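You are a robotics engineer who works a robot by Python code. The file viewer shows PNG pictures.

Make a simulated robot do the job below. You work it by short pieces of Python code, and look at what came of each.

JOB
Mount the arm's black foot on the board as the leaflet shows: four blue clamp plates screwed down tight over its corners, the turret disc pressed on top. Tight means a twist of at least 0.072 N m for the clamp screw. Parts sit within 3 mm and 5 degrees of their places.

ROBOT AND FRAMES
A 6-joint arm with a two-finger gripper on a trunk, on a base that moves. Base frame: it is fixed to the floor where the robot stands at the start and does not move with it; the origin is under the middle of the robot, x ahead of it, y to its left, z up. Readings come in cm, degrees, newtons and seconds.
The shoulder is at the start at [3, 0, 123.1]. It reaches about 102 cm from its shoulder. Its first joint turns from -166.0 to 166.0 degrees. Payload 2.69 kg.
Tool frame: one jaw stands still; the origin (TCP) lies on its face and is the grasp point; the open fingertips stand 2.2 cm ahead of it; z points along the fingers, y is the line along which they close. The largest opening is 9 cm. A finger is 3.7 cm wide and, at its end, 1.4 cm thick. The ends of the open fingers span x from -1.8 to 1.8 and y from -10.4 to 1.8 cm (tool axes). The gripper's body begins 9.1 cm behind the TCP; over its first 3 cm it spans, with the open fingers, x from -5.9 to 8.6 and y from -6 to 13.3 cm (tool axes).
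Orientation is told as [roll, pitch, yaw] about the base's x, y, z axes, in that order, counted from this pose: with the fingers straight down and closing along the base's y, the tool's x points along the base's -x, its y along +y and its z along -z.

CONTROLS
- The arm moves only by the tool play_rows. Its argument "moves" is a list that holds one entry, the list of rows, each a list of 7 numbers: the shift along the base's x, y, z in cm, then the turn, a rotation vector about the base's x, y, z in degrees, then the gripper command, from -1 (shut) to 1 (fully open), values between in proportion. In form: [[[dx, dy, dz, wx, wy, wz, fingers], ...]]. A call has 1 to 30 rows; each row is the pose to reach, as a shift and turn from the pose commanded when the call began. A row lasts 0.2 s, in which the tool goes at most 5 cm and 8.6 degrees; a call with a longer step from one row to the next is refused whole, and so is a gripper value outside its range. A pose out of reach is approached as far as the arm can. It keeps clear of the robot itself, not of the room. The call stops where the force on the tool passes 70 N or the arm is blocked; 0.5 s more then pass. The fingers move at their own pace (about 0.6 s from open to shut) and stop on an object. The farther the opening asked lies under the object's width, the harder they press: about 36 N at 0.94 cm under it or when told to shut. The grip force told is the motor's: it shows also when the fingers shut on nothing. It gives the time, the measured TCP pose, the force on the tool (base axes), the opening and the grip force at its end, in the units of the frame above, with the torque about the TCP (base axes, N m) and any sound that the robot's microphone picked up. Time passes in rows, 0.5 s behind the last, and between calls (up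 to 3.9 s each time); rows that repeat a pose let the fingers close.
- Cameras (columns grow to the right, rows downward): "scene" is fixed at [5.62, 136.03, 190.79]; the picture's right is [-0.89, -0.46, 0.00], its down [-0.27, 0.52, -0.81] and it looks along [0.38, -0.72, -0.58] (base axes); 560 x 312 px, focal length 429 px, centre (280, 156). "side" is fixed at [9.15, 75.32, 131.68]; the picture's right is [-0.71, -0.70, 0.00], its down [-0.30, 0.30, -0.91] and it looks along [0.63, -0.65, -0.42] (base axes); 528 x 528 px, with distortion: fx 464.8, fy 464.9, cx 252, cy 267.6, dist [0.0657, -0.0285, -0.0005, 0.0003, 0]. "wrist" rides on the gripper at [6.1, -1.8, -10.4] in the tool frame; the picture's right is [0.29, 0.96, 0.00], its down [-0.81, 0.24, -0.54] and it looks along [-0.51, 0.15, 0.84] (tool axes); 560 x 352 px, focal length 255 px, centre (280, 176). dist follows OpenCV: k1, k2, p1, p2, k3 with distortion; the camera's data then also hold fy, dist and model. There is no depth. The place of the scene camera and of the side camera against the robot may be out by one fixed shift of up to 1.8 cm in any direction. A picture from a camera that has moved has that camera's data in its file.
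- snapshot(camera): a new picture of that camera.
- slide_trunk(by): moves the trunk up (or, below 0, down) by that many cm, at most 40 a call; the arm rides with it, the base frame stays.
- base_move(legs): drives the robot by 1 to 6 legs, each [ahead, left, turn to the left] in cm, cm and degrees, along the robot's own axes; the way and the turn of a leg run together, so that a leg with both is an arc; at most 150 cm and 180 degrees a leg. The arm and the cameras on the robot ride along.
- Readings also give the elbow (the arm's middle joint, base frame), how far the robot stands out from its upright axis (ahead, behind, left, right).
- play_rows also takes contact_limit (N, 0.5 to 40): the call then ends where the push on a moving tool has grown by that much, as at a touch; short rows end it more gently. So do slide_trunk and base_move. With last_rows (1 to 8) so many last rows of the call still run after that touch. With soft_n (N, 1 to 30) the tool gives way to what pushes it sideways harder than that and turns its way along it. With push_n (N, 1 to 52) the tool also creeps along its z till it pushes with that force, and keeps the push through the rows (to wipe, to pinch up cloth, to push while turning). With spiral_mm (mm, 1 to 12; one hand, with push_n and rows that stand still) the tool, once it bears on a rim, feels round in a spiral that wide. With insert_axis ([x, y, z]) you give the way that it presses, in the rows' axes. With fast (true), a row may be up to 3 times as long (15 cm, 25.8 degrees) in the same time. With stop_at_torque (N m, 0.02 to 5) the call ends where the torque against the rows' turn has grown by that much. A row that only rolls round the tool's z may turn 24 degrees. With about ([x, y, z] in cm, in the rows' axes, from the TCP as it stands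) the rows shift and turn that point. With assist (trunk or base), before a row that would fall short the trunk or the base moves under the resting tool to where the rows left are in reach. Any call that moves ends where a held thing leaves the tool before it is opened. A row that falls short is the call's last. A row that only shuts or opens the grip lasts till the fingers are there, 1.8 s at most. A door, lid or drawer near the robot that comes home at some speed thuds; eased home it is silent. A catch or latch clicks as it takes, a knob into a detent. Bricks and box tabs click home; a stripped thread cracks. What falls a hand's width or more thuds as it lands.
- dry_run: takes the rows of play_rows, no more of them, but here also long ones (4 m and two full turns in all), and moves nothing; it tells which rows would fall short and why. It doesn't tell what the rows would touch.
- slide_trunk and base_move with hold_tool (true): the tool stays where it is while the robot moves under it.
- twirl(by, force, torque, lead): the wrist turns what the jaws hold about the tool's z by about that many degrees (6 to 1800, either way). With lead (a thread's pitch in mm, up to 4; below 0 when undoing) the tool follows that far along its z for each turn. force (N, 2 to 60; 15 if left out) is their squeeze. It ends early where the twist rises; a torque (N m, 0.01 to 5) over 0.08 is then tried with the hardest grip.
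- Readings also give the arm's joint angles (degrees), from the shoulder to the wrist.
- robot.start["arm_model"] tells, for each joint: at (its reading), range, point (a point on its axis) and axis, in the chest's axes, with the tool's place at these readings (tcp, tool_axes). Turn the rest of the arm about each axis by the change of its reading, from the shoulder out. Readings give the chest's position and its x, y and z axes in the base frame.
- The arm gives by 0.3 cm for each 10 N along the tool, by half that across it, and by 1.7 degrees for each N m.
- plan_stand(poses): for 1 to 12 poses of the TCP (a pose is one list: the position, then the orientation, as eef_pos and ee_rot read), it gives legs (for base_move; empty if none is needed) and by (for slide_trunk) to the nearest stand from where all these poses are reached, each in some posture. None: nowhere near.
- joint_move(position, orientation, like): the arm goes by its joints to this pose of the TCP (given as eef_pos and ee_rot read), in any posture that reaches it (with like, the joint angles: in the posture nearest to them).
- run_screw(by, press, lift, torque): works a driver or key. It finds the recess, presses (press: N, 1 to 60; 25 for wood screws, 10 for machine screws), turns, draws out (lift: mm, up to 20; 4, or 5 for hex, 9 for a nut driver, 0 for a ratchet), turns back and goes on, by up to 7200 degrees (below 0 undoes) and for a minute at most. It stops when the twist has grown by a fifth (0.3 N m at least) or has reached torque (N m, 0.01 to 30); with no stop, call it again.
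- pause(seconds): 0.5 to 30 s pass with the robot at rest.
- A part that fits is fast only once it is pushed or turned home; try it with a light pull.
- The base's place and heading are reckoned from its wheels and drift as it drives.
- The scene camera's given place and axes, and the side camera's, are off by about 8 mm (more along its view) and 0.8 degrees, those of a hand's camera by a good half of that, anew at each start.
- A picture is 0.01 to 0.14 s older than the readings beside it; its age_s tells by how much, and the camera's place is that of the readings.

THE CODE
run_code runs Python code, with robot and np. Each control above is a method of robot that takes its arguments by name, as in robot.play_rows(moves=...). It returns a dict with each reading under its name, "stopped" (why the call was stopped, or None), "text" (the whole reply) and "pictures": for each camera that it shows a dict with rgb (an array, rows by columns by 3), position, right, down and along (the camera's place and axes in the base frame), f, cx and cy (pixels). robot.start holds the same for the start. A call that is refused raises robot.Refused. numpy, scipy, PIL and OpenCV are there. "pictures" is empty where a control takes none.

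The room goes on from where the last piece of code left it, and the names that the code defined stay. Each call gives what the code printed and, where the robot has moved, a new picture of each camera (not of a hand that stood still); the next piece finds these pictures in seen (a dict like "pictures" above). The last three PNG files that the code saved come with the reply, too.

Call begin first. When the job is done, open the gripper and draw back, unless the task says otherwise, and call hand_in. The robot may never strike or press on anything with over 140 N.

Request:
begin()

```text
The code runs in /workdir/runs/start0.
time_s: 0.0
eef_pos: [44.92, -19.02, 109.73]
ee_rot: [0.1, 0.0, 0.0]
wrist_force: [0.1, -0.4, -0.2]
ft_torque: [-0.01, 0.0, 0.02]
grip_width: 9.01
grip_force: 0.0
joint angles: [24.5, 21.1, 0.0, 118.2, 0.0, 40.6, -24.5]
elbow: [19.52, -7.97, 159.54]
trunk travel left (down, up): [-30.0, 24.0]
robot x, y, heading: [-0.22, -0.4, -0.1]
stands out: [52.1, 27.0, 27.0, 29.8]
chest position: [0.47, -0.18, 123.09]
chest axes: [[1.0, 0.0, -0.0025], [0.0, 1.0, 0.001], [0.0025, -0.001, 1.0]]
at 0 s; pictures: scene, wrist, side
```

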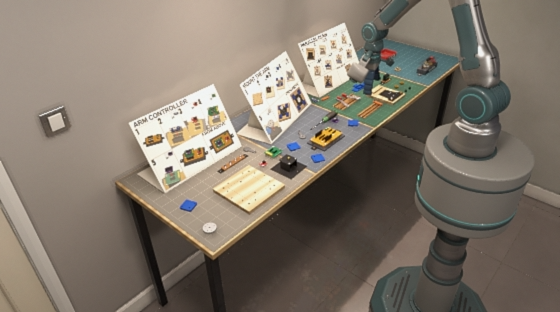

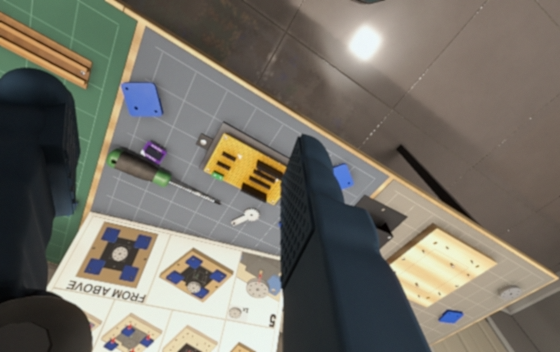

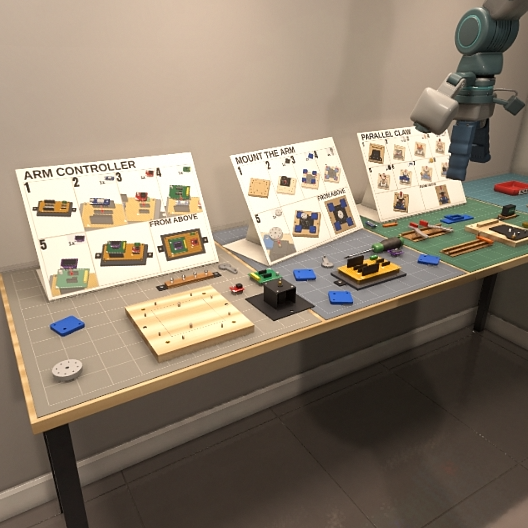

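```python
from PIL import Image
import cv2, os
print(os.getcwd())
for k,v in robot.start.items():
    if k!='pictures': print(k, v)
for c,p in robot.start['pictures'].items():
    print(c, {k:(v if k!='rgb' else v.shape) for k,v in p.items()})
def crop(p, box, s=4, name='a.png'):
    im=Image.fromarray(p['rgb'] if isinstance(p,dict) else p).crop(box)
    im=im.resize((int(im.width*s),int(im.height*s)),Image.LANCZOS); im.save(name); return im
P=robot.start['pictures']
crop(P['side'],(220,120,380,280),6,'a.png')
crop(P['side'],(30,230,450,410),3.5,'b.png')
crop(P['wrist'],(0,0,560,352),2.5,'c.png')
```

```text
/workdir/runs/start0
stopped None
text time_s: 0.0
eef_pos: [44.92, -19.02, 109.73]
ee_rot: [0.1, 0.0, 0.0]
wrist_force: [0.1, -0.4, -0.2]
ft_torque: [-0.01, 0.0, 0.02]
grip_width: 9.01
grip_force: 0.0
joint angles: [24.5, 21.1, 0.0, 118.2, 0.0, 40.6, -24.5]
elbow: [19.52, -7.97, 159.54]
trunk travel left (down, up): [-30.0, 24.0]
robot x, y, heading: [-0.22, -0.4, -0.1]
stands out: [52.1, 27.0, 27.0, 29.8]
chest position: [0.47, -0.18, 123.09]
chest axes: [[1.0, 0.0, -0.0025], [0.0, 1.0, 0.001], [0.0025, -0.001, 1.0]]
time_s 0.0
eef_pos [44.92, -19.02, 109.73]
ee_rot [0.1, 0.0, 0.0]
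wrist_force [0.1, -0.4, -0.2]
ft_torque [-0.01, 0.0, 0.02]
grip_width 9.01
grip_force 0.0
joint angles [24.5, 21.1, 0.0, 118.2, 0.0, 40.6, -24.5]
elbow [19.52, -7.97, 159.54]
trunk travel left (down, up) [-30.0, 24.0]
robot x, y, heading [-0.22, -0.4, -0.1]
stands out [52.1, 27.0, 27.0, 29.8]
chest position [0.47, -0.18, 123.09]
chest axes [[1.0, 0.0, -0.0025], [0.0, 1.0, 0.001], [0.0025, -0.001, 1.0]]
arm_model {'at': [24.46, 21.1, 0.0, 118.18, 0.04, 40.65, -24.49], 'range': [[-164.0, 164.0], [-84.0, 118.0], [0.0, 0.0], [2.0, 147.0], [-164.0, 164.0], [-115.0, 115.0], [-172.0, 172.0]], 'point': [[2.74, 0.1, -17.24], [2.7, 0.12, 0.07], [6.66, -1.69, 11.44], [19.26, -7.42, 36.54], [29.12, -11.9, 30.07], [44.28, -18.8, 10.81], [44.31, -18.81, 3.81]], 'axis': [[0.0025, -0.001, -1.0], [0.414, 0.9103, 0.0001], [0.0, 0.0, 0.0], [0.414, 0.9103, 0.0001], [0.5957, -0.2708, -0.7562], [0.4145, 0.91, 0.0007], [0.0038, -0.001, -1.0]], 'slides': [False, False, False, False, False, False, False], 'tcp': [44.38, -18.82, -12.99], 'tool_axes': [[-1.0, -0.0001, -0.0038], [-0.0001, 1.0, -0.001], [0.0038, -0.001, -1.0]]}
scene {'position': array([  5.62, 136.03, 190.79]), 'right': array([-0.8875, -0.4609,  0.    ]), 'down': array([-0.2675,  0.5151, -0.8143]), 'along': array([ 0.3753, -0.7227, -0.5804]), 'f': 428.6, 'cx': 280.0, 'cy': 156.0, 'age_s': 0.11, 'rgb': (312, 560, 3)}
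wrist {'position': array([ 38.75, -20.93, 120.19]), 'right': array([-0.2881,  0.9576,  0.0015]), 'down': array([0.8097, 0.2427, 0.5343]), 'along': array([ 0.5113,  0.1552, -0.8453]), 'f': 254.8, 'cx': 280.0, 'cy': 176.0, 'age_s': 0.027, 'rgb': (352, 560, 3)}
side {'position': array([  9.15,  75.32, 131.68]), 'right': array([-0.7149, -0.6993,  0.    ]), 'down': array([-0.2957,  0.3023, -0.9062]), 'along': array([ 0.6336, -0.6478, -0.4229]), 'f': 464.8, 'cx': 252.0, 'cy': 267.6, 'fy': 464.9, 'dist': array([ 0.0657, -0.0285, -0.0005,  0.0003,  0.    ]), 'model': 'radial', 'age_s': 0.06, 'rgb': (528, 528, 3)}
at 0 s; pictures: a.png, b.png, c.png
```

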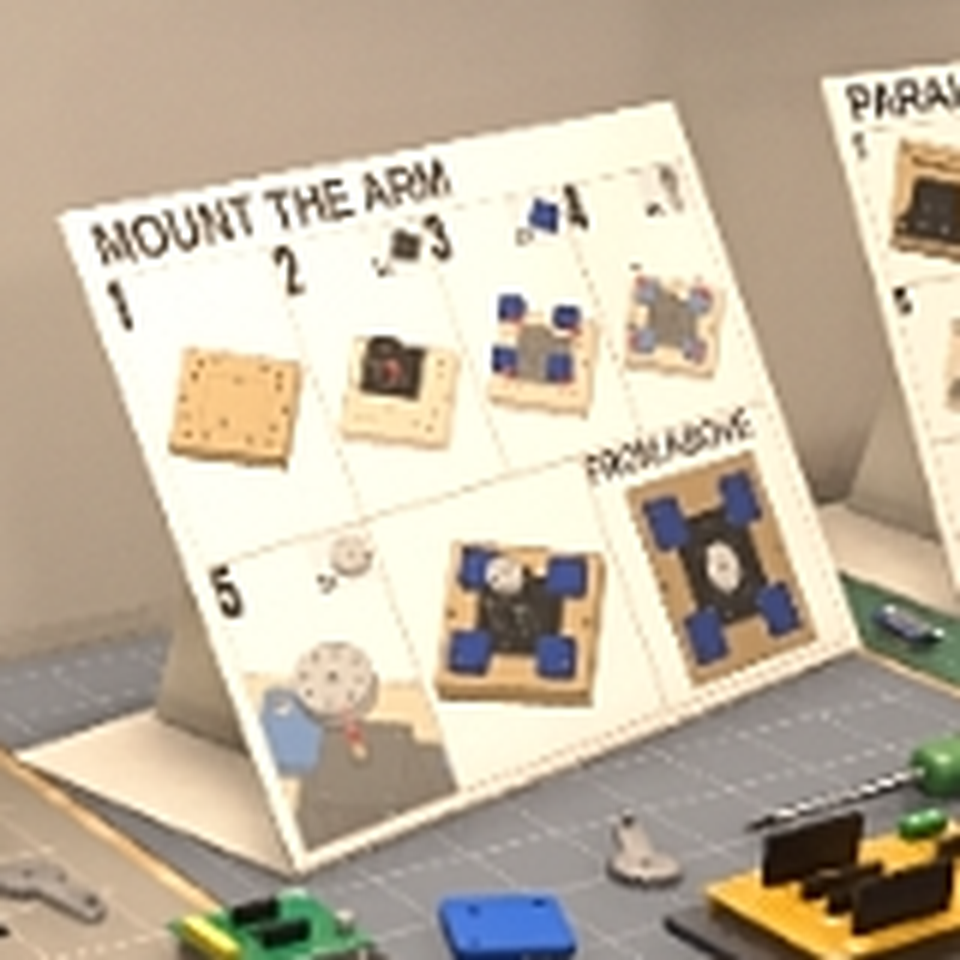

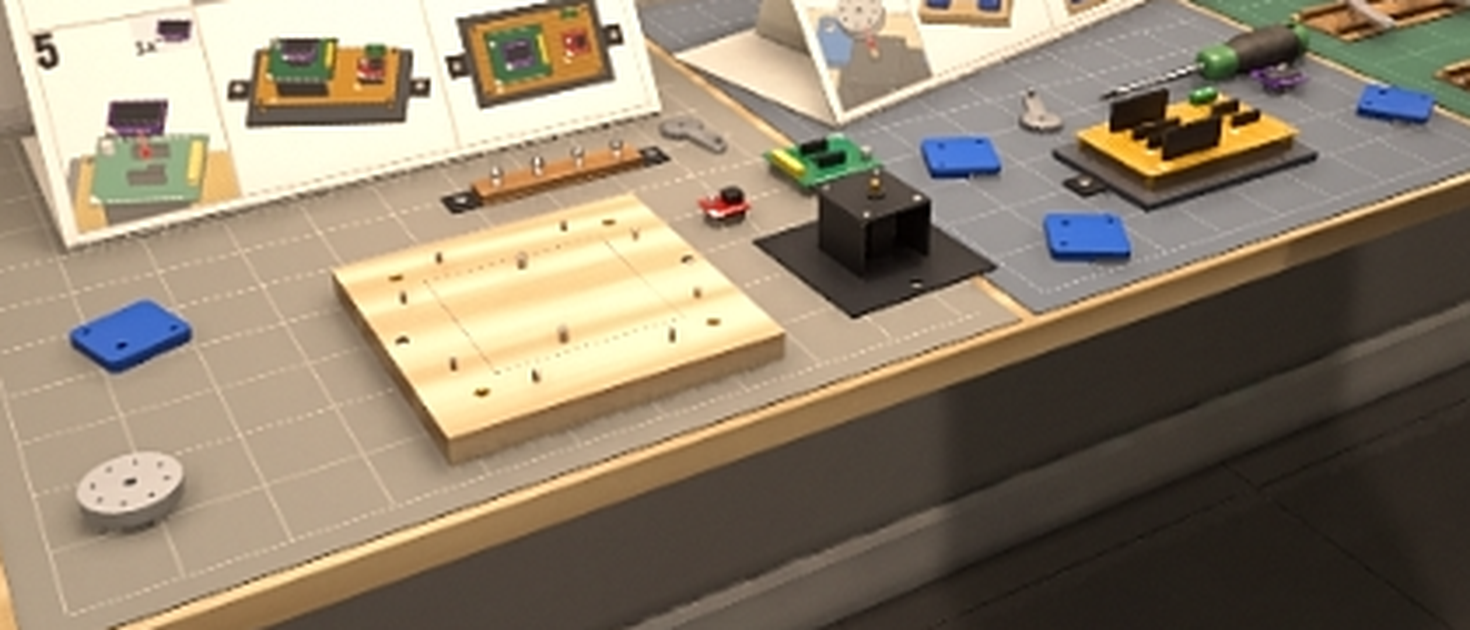

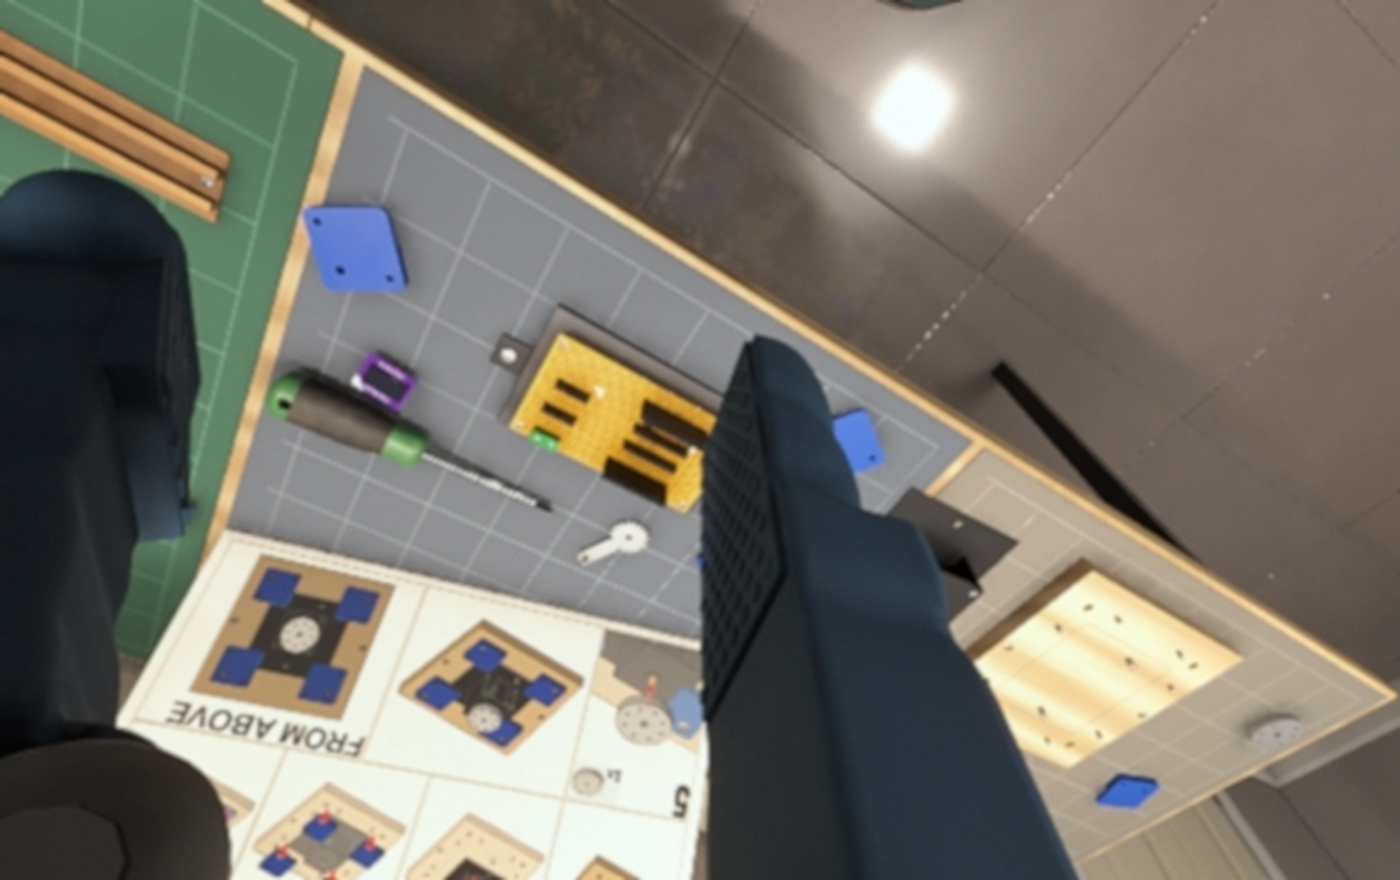

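```python
from scipy.spatial.transform import Rotation as Rot
np.set_printoptions(precision=3,suppress=True,linewidth=150)
def camR(p): return np.array([p['right'],p['down'],p['along']],float)
def ray(p,u,v):
    if 'dist' in p and p['dist'] is not None:
        K=np.array([[p['f'],0,p['cx']],[0,p.get('fy',p['f']),p['cy']],[0,0,1]])
        x,y=cv2.undistortPoints(np.array([[[u,v]]],float),K,np.array(p['dist']))[0,0]
    else:
        x,y=(u-p['cx'])/p['f'],(v-p['cy'])/p['f']
    d=camR(p).T@np.array([x,y,1]); return np.array(p['position'],float), d/np.linalg.norm(d)
def proj(p,X):
    X=np.atleast_2d(np.array(X,float)); c=(X-np.array(p['position']))@camR(p).T
    x,y=c[:,0]/c[:,2],c[:,1]/c[:,2]
    if 'dist' in p and p['dist'] is not None:
        k1,k2,p1,p2,k3=p['dist']; r2=x*x+y*y; s=1+k1*r2+k2*r2**2+k3*r2**3
        x,y=x*s+2*p1*x*y+p2*(r2+2*x*x), y*s+p1*(r2+2*y*y)+2*p2*x*y
    return np.c_[p['f']*x+p['cx'],p.get('fy',p['f'])*y+p['cy']]
def onz(p,u,v,z):
    o,d=ray(p,u,v); return o+d*(z-o[2])/d[2]
def tri(obs):
    A=np.zeros((3,3));b=np.zeros(3);rs=[]
    for p,u,v in obs:
        o,d=ray(p,u,v);M=np.eye(3)-np.outer(d,d);A+=M;b+=M@o;rs.append((o,M))
    X=np.linalg.solve(A,b);return X,np.array([np.linalg.norm(M@(X-o)) for o,M in rs])
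S,W,C=P['side'],P['wrist'],P['scene']
print('disc',tri([(S,67,368),(W,510,292),(C,209,227)]))
print('plateL',tri([(S,67,324),(W,451,316),(C,188,205)]))
print('plateR',tri([(S,428,259),(W,142,99),(C,353,122)]))
print('tablecorner',tri([(S,32,424),(W,558,277),(C,213,254)]))
for n,(u,v) in dict(disc=(67,368),pl1=(67,324),pl2=(304,274),pl3=(341,297),pl4=(428,259),foot=(280,300),board=(190,320),screws=(188,278),drv=(385,245),tip=(345,257),l1=(270,263),l2=(364,228),lt1=(229,156),lt2=(332,137),e1=(32,424),e2=(528,262)).items():
    print(n,onz(S,u,v,76))
```

```text
disc (array([78.081, 50.635, 82.028]), array([0.273, 0.116, 0.233]))
plateL (array([92.192, 44.097, 81.598]), array([0.444, 0.154, 0.395]))
plateR (array([ 55.265, -37.633,  82.687]), array([1.156, 0.783, 1.865]))
tablecorner (array([70.706, 59.56 , 80.752]), array([0.227, 0.287, 0.078]))
disc [86.085 47.497 76.   ]
pl1 [101.264  40.159  76.   ]
pl2 [ 79.442 -16.992  76.   ]
pl3 [ 64.639 -13.089  76.   ]
pl4 [ 59.949 -50.159  76.   ]
foot [74.446 -1.304 76.   ]
board [82.933 20.087 76.   ]
screws [100.282   6.862  76.   ]
drv [ 74.425 -51.188  76.   ]
tip [ 78.028 -34.597  76.   ]
l1 [ 91.048 -15.863  76.   ]
l2 [ 87.53  -60.019  76.   ]
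lt1 [ 208.785 -109.752   76.   ]
lt2 [ 203.48  -203.328   76.   ]
e1 [76.062 58.171 76.   ]
e2 [ 38.948 -67.627  76.   ]
at 0 s; pictures: none, as the robot has not moved
```

```python
for n,(u,v) in dict(disc=(67,370),pl1=(67,326),pl2=(304,276),pl3=(341,299),pl4=(428,261),foot=(280,304),board=(190,326),screws=(188,280),drv=(385,247),tip=(345,257),l1=(270,264),l2=(364,228),e1=(32,424),e2=(528,258),b1=(160,362),b2=(254,333),la1=(50,300),la2=(219,262)).items():
    print(n,onz(S,u,v,81))
print(tri([(S,229,156),(C,238,87)]), tri([(S,332,137),(C,286,51)]), tri([(S,15,168),(C,125,123)]), tri([(S,191,152),(C,212,84)]))
crop(C,(100,20,460,280),4,'a.png')
```

```text
disc [78.639 50.254 81.   ]
pl1 [92.269 43.667 81.   ]
pl2 [72.416 -7.808 81.   ]
pl3 [59.118 -4.368 81.   ]
pl4 [ 54.796 -37.657  81.   ]
foot [67.384  6.944 81.   ]
board [74.488 26.504 81.   ]
screws [91.232 13.699 81.   ]
drv [ 67.794 -38.492  81.   ]
tip [ 71.843 -24.726  81.   ]
l1 [83.267 -7.206 81.   ]
l2 [ 80.492 -47.866  81.   ]
e1 [70.054 59.711 81.   ]
e2 [ 37.099 -57.568  81.   ]
b1 [68.912 37.782 81.   ]
b2 [63.398 19.291 81.   ]
la1 [105.25   41.253  81.   ]
la2 [93.771  1.29  81.   ]
(array([101.815,  -9.757, 105.444]), array([0.785, 0.785])) (array([102.211, -57.54 , 104.886]), array([0.389, 0.389])) (array([124.312,  36.64 , 105.679]), array([0.965, 0.965])) (array([113.992,  -6.833, 105.311]), array([0.587, 0.587]))
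at 0 s; pictures: a.png
```

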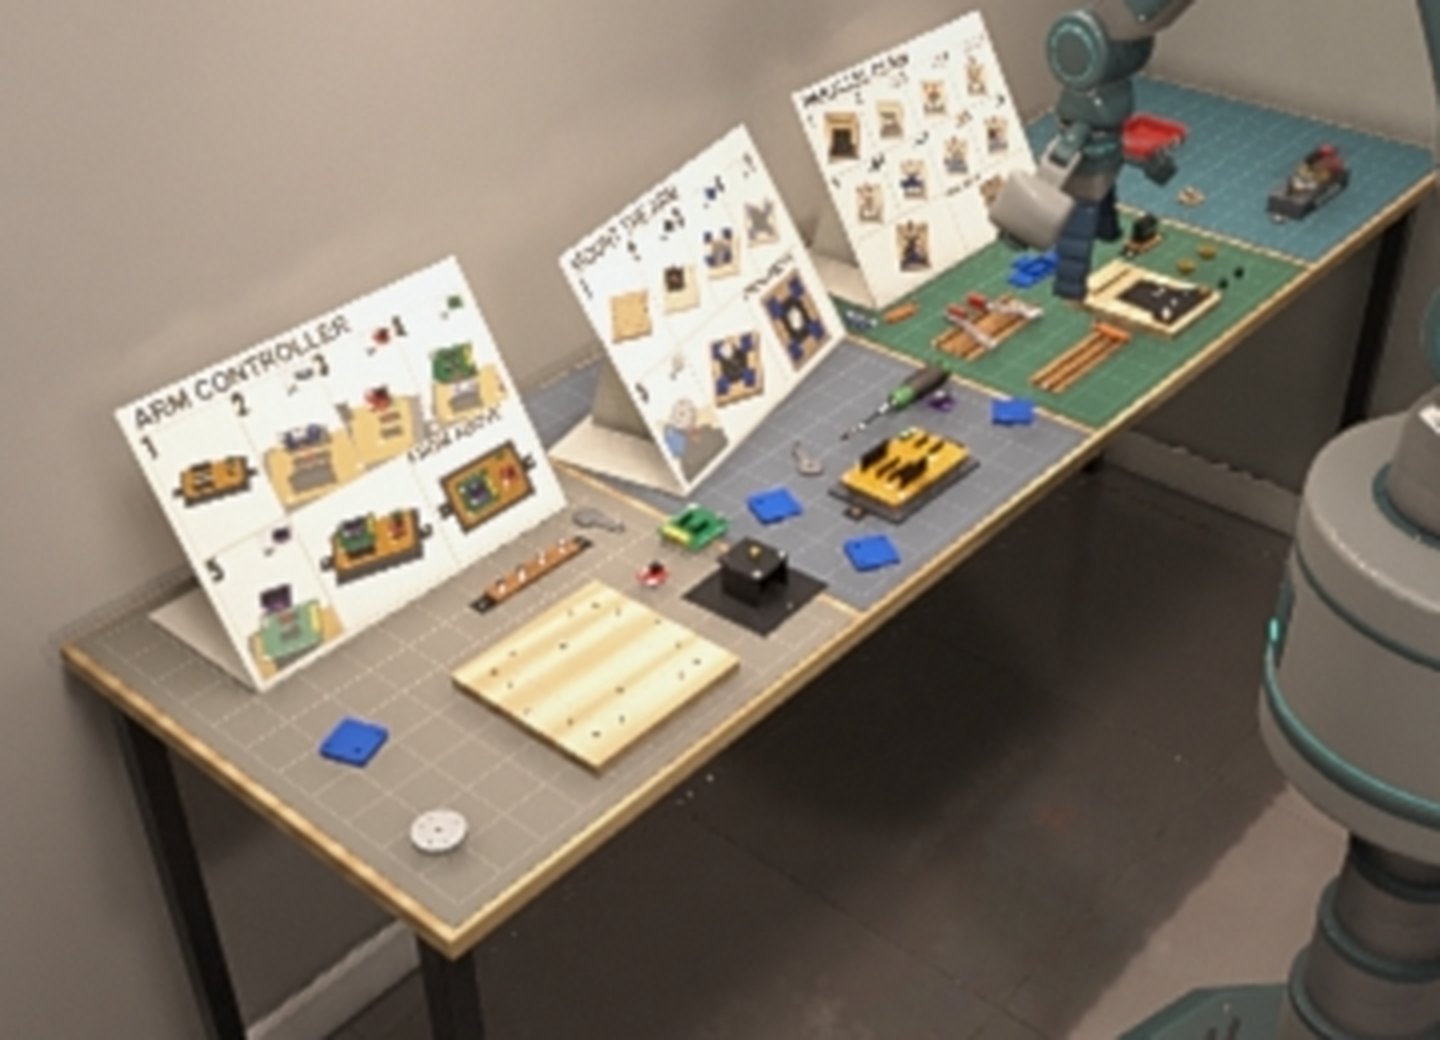

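```python
R0=np.diag([-1.,1,-1])
def Rof(rpy): return Rot.from_euler('xyz',rpy,degrees=True).as_matrix()@R0
def rpyof(R): return Rot.from_matrix(R@R0.T).as_euler('xyz',degrees=True)
ST={'r':robot.start,'g':1.0}
def pos(): return np.array(ST['r']['eef_pos'],float)
def ori(): return Rof(ST['r']['ee_rot'])
def show(r=None,extra=False):
    r=r or ST['r']
    print('t',r['time_s'],'pos',r['eef_pos'],'rot',r['ee_rot'],'F',r['wrist_force'],'T',r['ft_torque'],'w',r['grip_width'],'gf',r['grip_force'],'stop',r['stopped'])
    known=('time_s','eef_pos','ee_rot','wrist_force','ft_torque','grip_width','grip_force','joint angles','elbow','trunk travel','robot x','stands out','chest')
    for l in r['text'].split('\n'):
        if extra or not l.startswith(known): print('   |',l)
def rows_to(p,R,g,step=4.0,astep=7.0,p0=None,Rs=None,hold=0):
    p0=pos() if p0 is None else p0; Rs=ori() if Rs is None else Rs
    d=np.array(p,float)-p0; w=Rot.from_matrix(R@Rs.T).as_rotvec(degrees=True)
    n=int(max(1,np.ceil(np.linalg.norm(d)/step),np.ceil(np.linalg.norm(w)/astep)))
    return [[*map(float,d*i/n),*map(float,w*i/n),float(g)] for i in list(range(1,n+1))+[n]*hold]
def play(rows,**kw):
    r=robot.play_rows(moves=[rows],**kw); ST['r']=r; ST['g']=rows[-1][6]; return r
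def goto(p=None,rpy=None,g=None,step=4.0,astep=7.0,hold=0,quiet=False,**kw):
    p=pos() if p is None else np.array(p,float)
    R=ori() if rpy is None else (np.array(rpy) if np.shape(rpy)==(3,3) else Rof(rpy))
    g=ST['g'] if g is None else g
    for k in range(8):
        rows=rows_to(p,R,g,step,astep,hold=hold)
        r=play(rows[:30],**kw)
        if len(rows)<=30 or r['stopped']: break
    if not quiet or r['stopped']: show()
    return r
def rel(d,w=(0,0,0),g=None,step=4.0,astep=7.0,hold=0,quiet=False,**kw):
    g=ST['g'] if g is None else g
    d=np.array(d,float);w=np.array(w,float)
    n=int(max(1,np.ceil(np.linalg.norm(d)/step-1e-9),np.ceil(np.linalg.norm(w)/astep-1e-9)))
    rows=[[*map(float,d*i/n),*map(float,w*i/n),float(g)] for i in list(range(1,n+1))+[n]*hold]
    r=play(rows,**kw)
    if not quiet or r['stopped']: show()
    return r
def snap(c='wrist'):
    r=robot.snapshot(camera=c); return r['pictures'][c]
poses=[[78,50,84,0,0,0],[92,44,84,0,0,0],[91,14,85,0,0,0],[74,26,85,0,0,0],[74,26,105,0,0,0],[67,7,85,0,0,0],[59,-4,84,0,0,0],[55,-38,84,0,0,0],[68,-38,84,0,0,0]]
print(robot.plan_stand(poses=poses)['text'])
print(robot.dry_run(moves=[rows_to([66,-27,101],Rof([0,-20,0]),1)])['text'])
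```

```text
legs: [[37.5, 15.0, 0.0]]
by: 0.0
every row is in reach
at 0 s; pictures: scene, wrist, side
```

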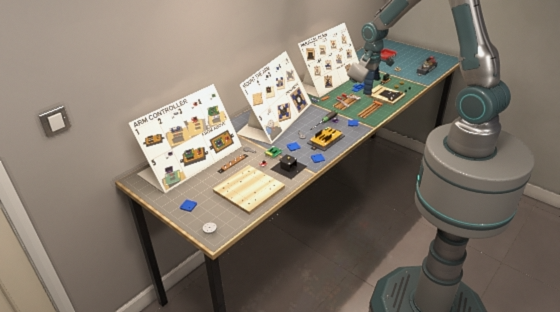

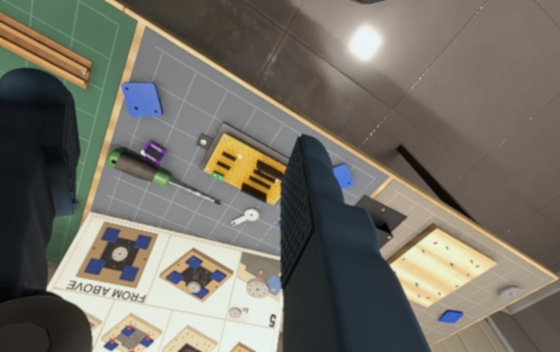

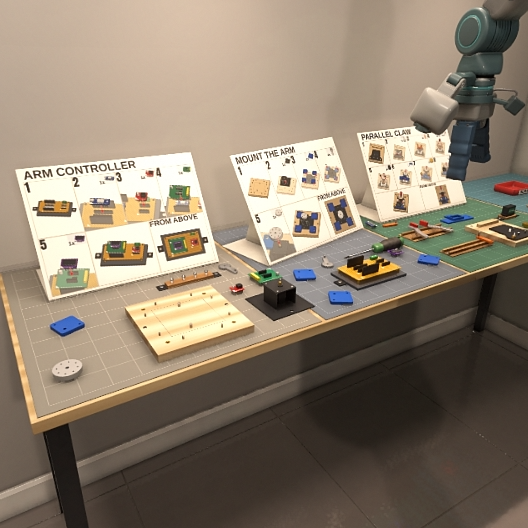

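```python
print(robot.dry_run(moves=[rows_to([74,-22,105],Rof([0,-40,0]),1)])['text'])
goto([74,-22,105],[0,-40,0])
p=snap()
Image.fromarray(p['rgb'][::-1,::-1]).resize((1680,1056),Image.LANCZOS).save('a.png')
```

```text
every row is in reach
t 2.8 pos [73.82, -22.02, 105.08] rot [-0.1, -39.8, 0.2] F [0.6, 0.3, -0.1] T [-0.02, -0.01, -0.01] w 9.01 gf 0.1 stop None
   | joints allow a turn about the tool's z of: [260.0, -80.0]
at 3 s; pictures: scene, wrist, side, a.png
```

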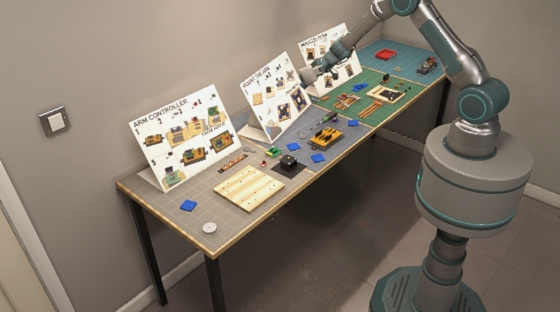

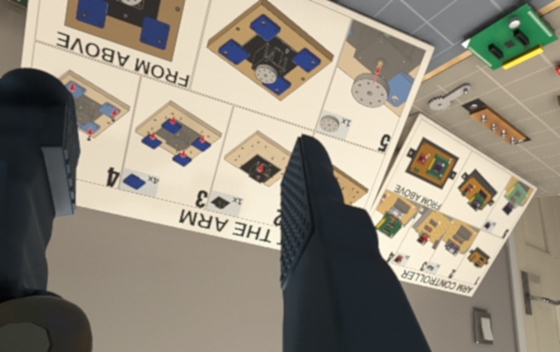

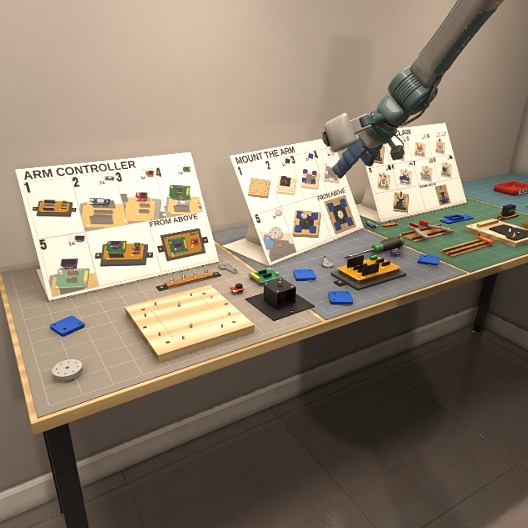

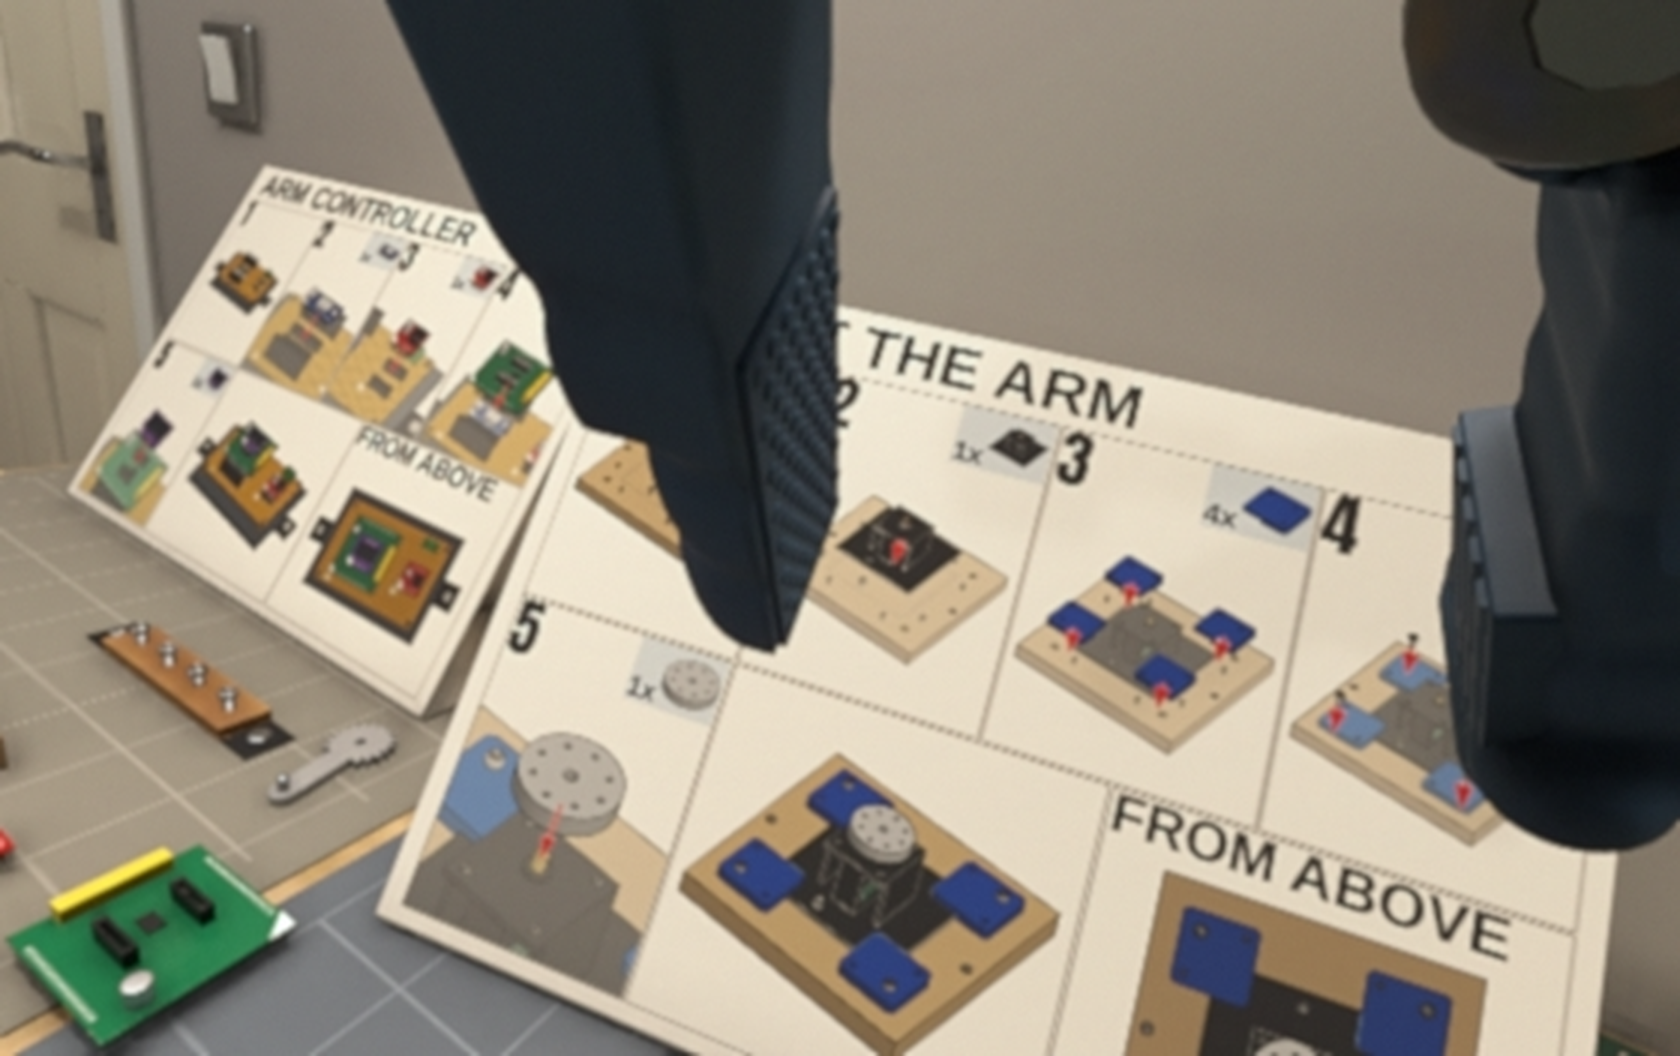

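```python
L1=p
print(tri([(p,433,47),(S,270,264)]))
# '5' digit and 'FROM ABOVE' F, from both wrist views
print(tri([(p,559-524/3,351-628/3),(W,681/2.5,803/2.5),(S,220+226/6,120+592/6)]))
print(tri([(p,559-1125/3,351-815/3),(W,355/2.5,745/2.5),(S,220+592/6,120+470/6)]))
print(tri([(p,559-1495/3,351-940/3),(W,180/2.5,712/2.5),(S,220+745/6,120+425/6)]))
print(tri([(p,559-1338/3,351-525/3),(S,220+577/6,120+208/6)]))
def look(target,dist,rpy,uv=(190,110)):
    R=Rof(rpy); Rc=np.array([[0.29,0.96,0],[-0.81,0.24,-0.54],[-0.51,0.15,0.84]])
    d=Rc.T@np.array([(uv[0]-280)/255,(uv[1]-176)/255,1]); d/=np.linalg.norm(d)
    return np.array(target)-R@(np.array([6.1,-1.8,-10.4])+dist*d)
print(look([86,-40,88],22,[0,-25,0]))
```

```text
(array([82.026, -5.662, 82.033]), array([0.16, 0.16]))
(array([88.164, -7.443, 92.562]), array([0.103, 0.357, 0.306]))
(array([ 87.302, -32.166,  92.772]), array([0.191, 0.275, 0.233]))
(array([ 86.48 , -43.777,  92.838]), array([0.121, 0.294, 0.286]))
(array([ 92.601, -37.005, 103.67 ]), array([0.034, 0.034]))
[ 80.18  -33.129  95.658]
at 3 s; pictures: none, as the robot has not moved
```

```python
def upr(p,name,s=3,box=None):
    im=Image.fromarray(p['rgb'][::-1,::-1])
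    if box: im=im.crop(box)
    im.resize((int(im.width*s),int(im.height*s)),Image.LANCZOS).save(name)
goto([79,-33,94],[0,-30,0])
L2=snap(); upr(L2,'a.png')
goto([84,-37,101],[0,-40,0])
L3=snap(); upr(L3,'b.png')
goto([80,-16,94],[0,-30,0])
L4=snap(); upr(L4,'c.png')
```

```text
t 4.4 pos [78.77, -32.88, 93.75] rot [0.2, -30.2, -0.4] F [0.5, 0.9, -0.1] T [0.02, 0.03, 0.04] w 9.01 gf 0.0 stop None
   | joints allow a turn about the tool's z of: [220.0, -120.0]
t 6.2 pos [84.31, -37.34, 101.44] rot [-0.3, -39.7, 0.1] F [-0.2, 0.7, 0.6] T [-0.01, 0.0, -0.01] w 9.01 gf 0.0 stop None
   | joints allow a turn about the tool's z of: [220.0, -120.0]
t 8.4 pos [80.06, -15.94, 93.63] rot [0.0, -30.4, -0.1] F [-0.3, 0.3, -1.1] T [-0.03, -0.02, 0.02] w 9.01 gf 0.2 stop None
   | joints allow a turn about the tool's z of: [210.0, -130.0]
at 8 s; pictures: scene, wrist, side, a.png, b.png, c.png
```

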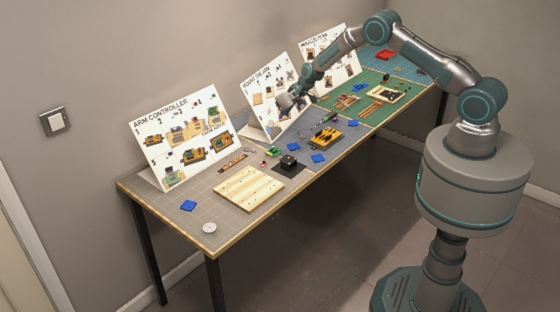

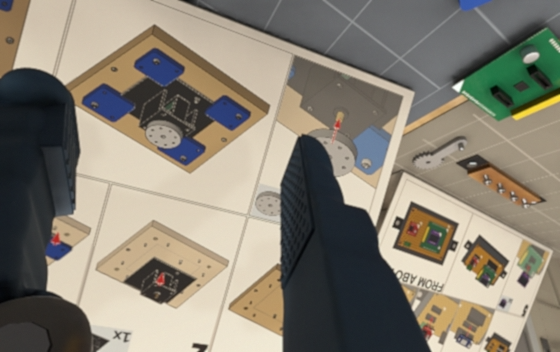

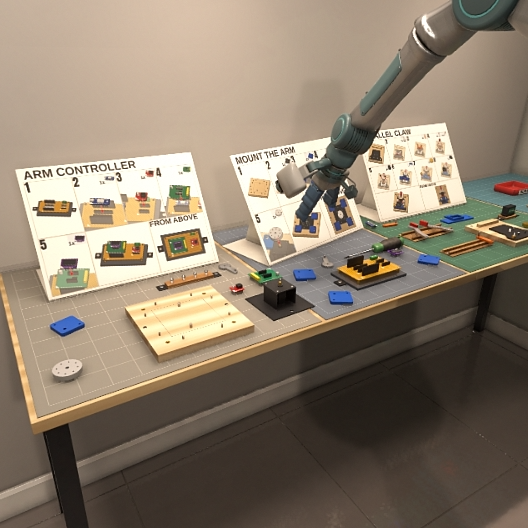

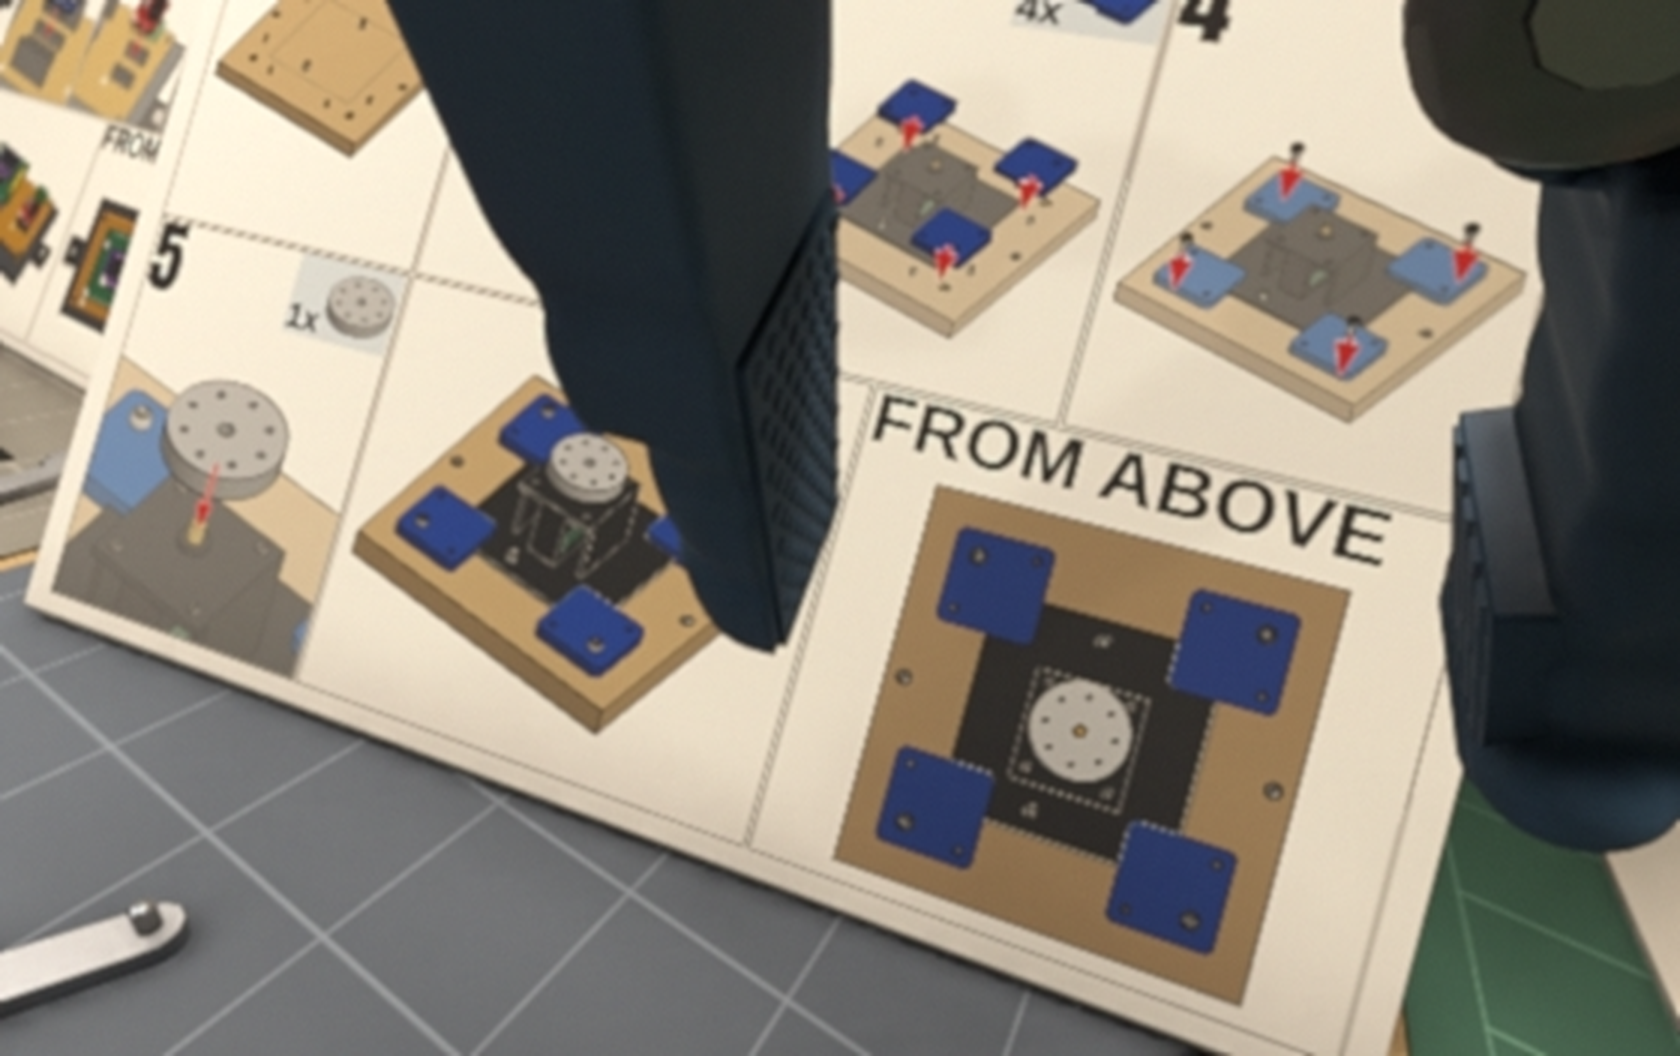

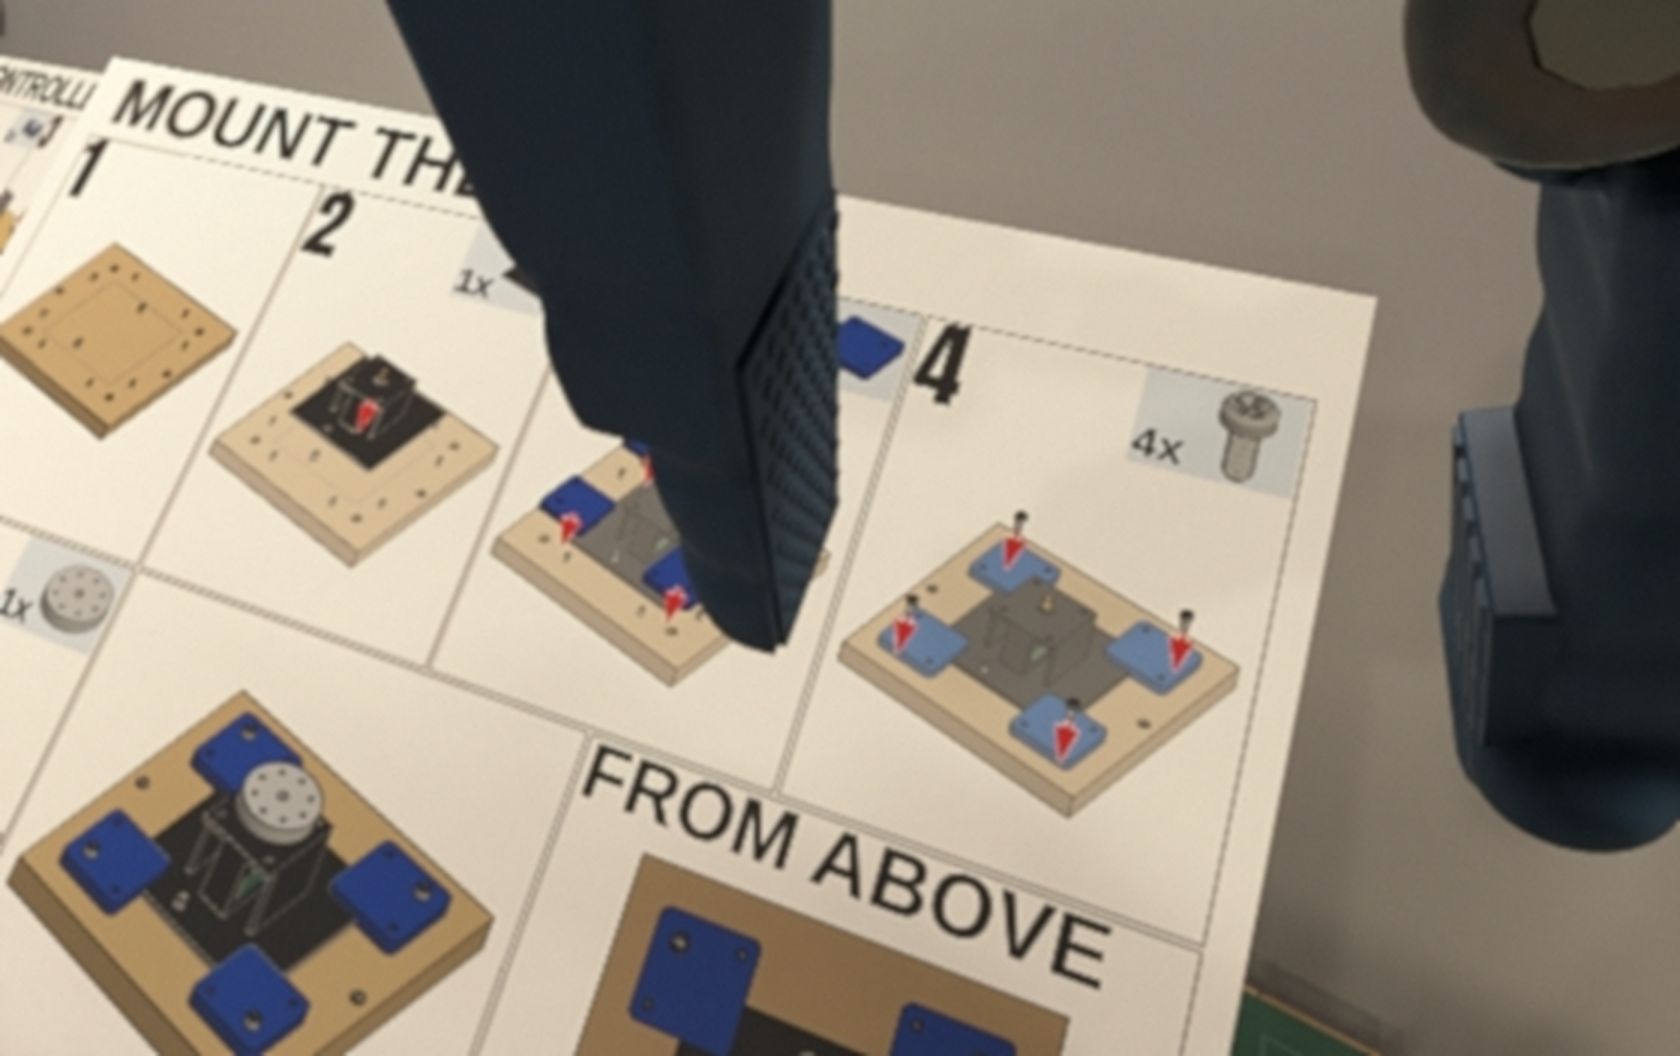

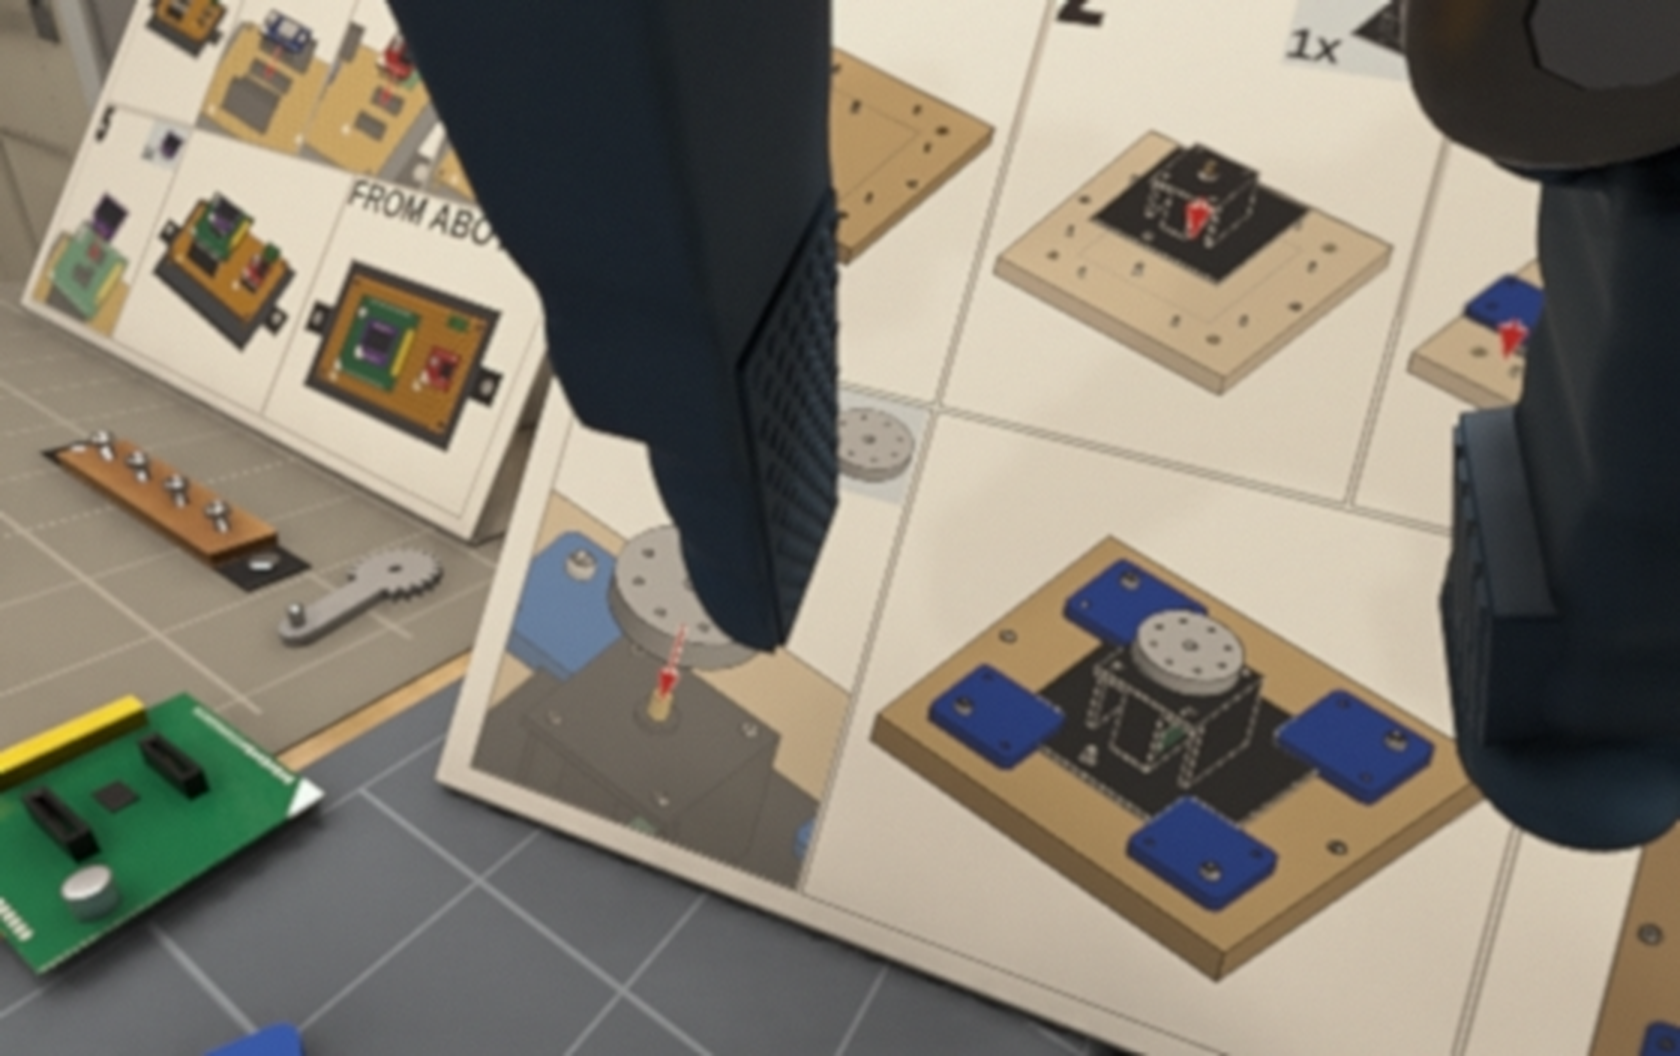

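```python
goto([68,-14,104],[0,-15,0],quiet=True)
goto([46,4,108],[0,0,0])
r=robot.base_move(legs=[[25,14,0]]); ST['r']=r; show(extra=True)
```

```text
t 12.1 pos [45.99, 4.5, 108.43] rot [-0.1, 0.0, -0.1] F [0.1, -0.2, 0.3] T [0.02, 0.01, 0.0] w 9.01 gf 0.0 stop None
   | joints allow a turn about the tool's z of: [160.0, -180.0]
t 14.2 pos [70.36, 18.12, 108.6] rot [-0.1, -0.1, 0.0] F [0.4, 0.9, -0.4] T [0.04, 0.03, 0.02] w 9.01 gf 0.1 stop None
   | time_s: 14.2
   | eef_pos: [70.36, 18.12, 108.6]
   | ee_rot: [-0.1, -0.1, 0.0]
   | wrist_force: [0.4, 0.9, -0.4]
   | ft_torque: [0.04, 0.03, 0.02]
   | grip_width: 9.01
   | grip_force: 0.1
   | joint angles: [-6.0, 19.3, 0.0, 123.8, -0.1, 36.8, 6.2]
   | elbow: [44.6, 15.51, 160.13]
   | trunk travel left (down, up): [-30.0, 24.0]
   | robot x, y, heading: [24.57, 13.74, 0.2]
   | stands out: [53.0, 27.0, 27.0, 27.0]
   | chest position: [24.75, 13.59, 123.07]
   | chest axes: [[1.0, 0.0017, -0.0017], [-0.0017, 1.0, 0.0001], [0.0017, -0.0001, 1.0]]
at 14 s; pictures: scene, wrist, side
```

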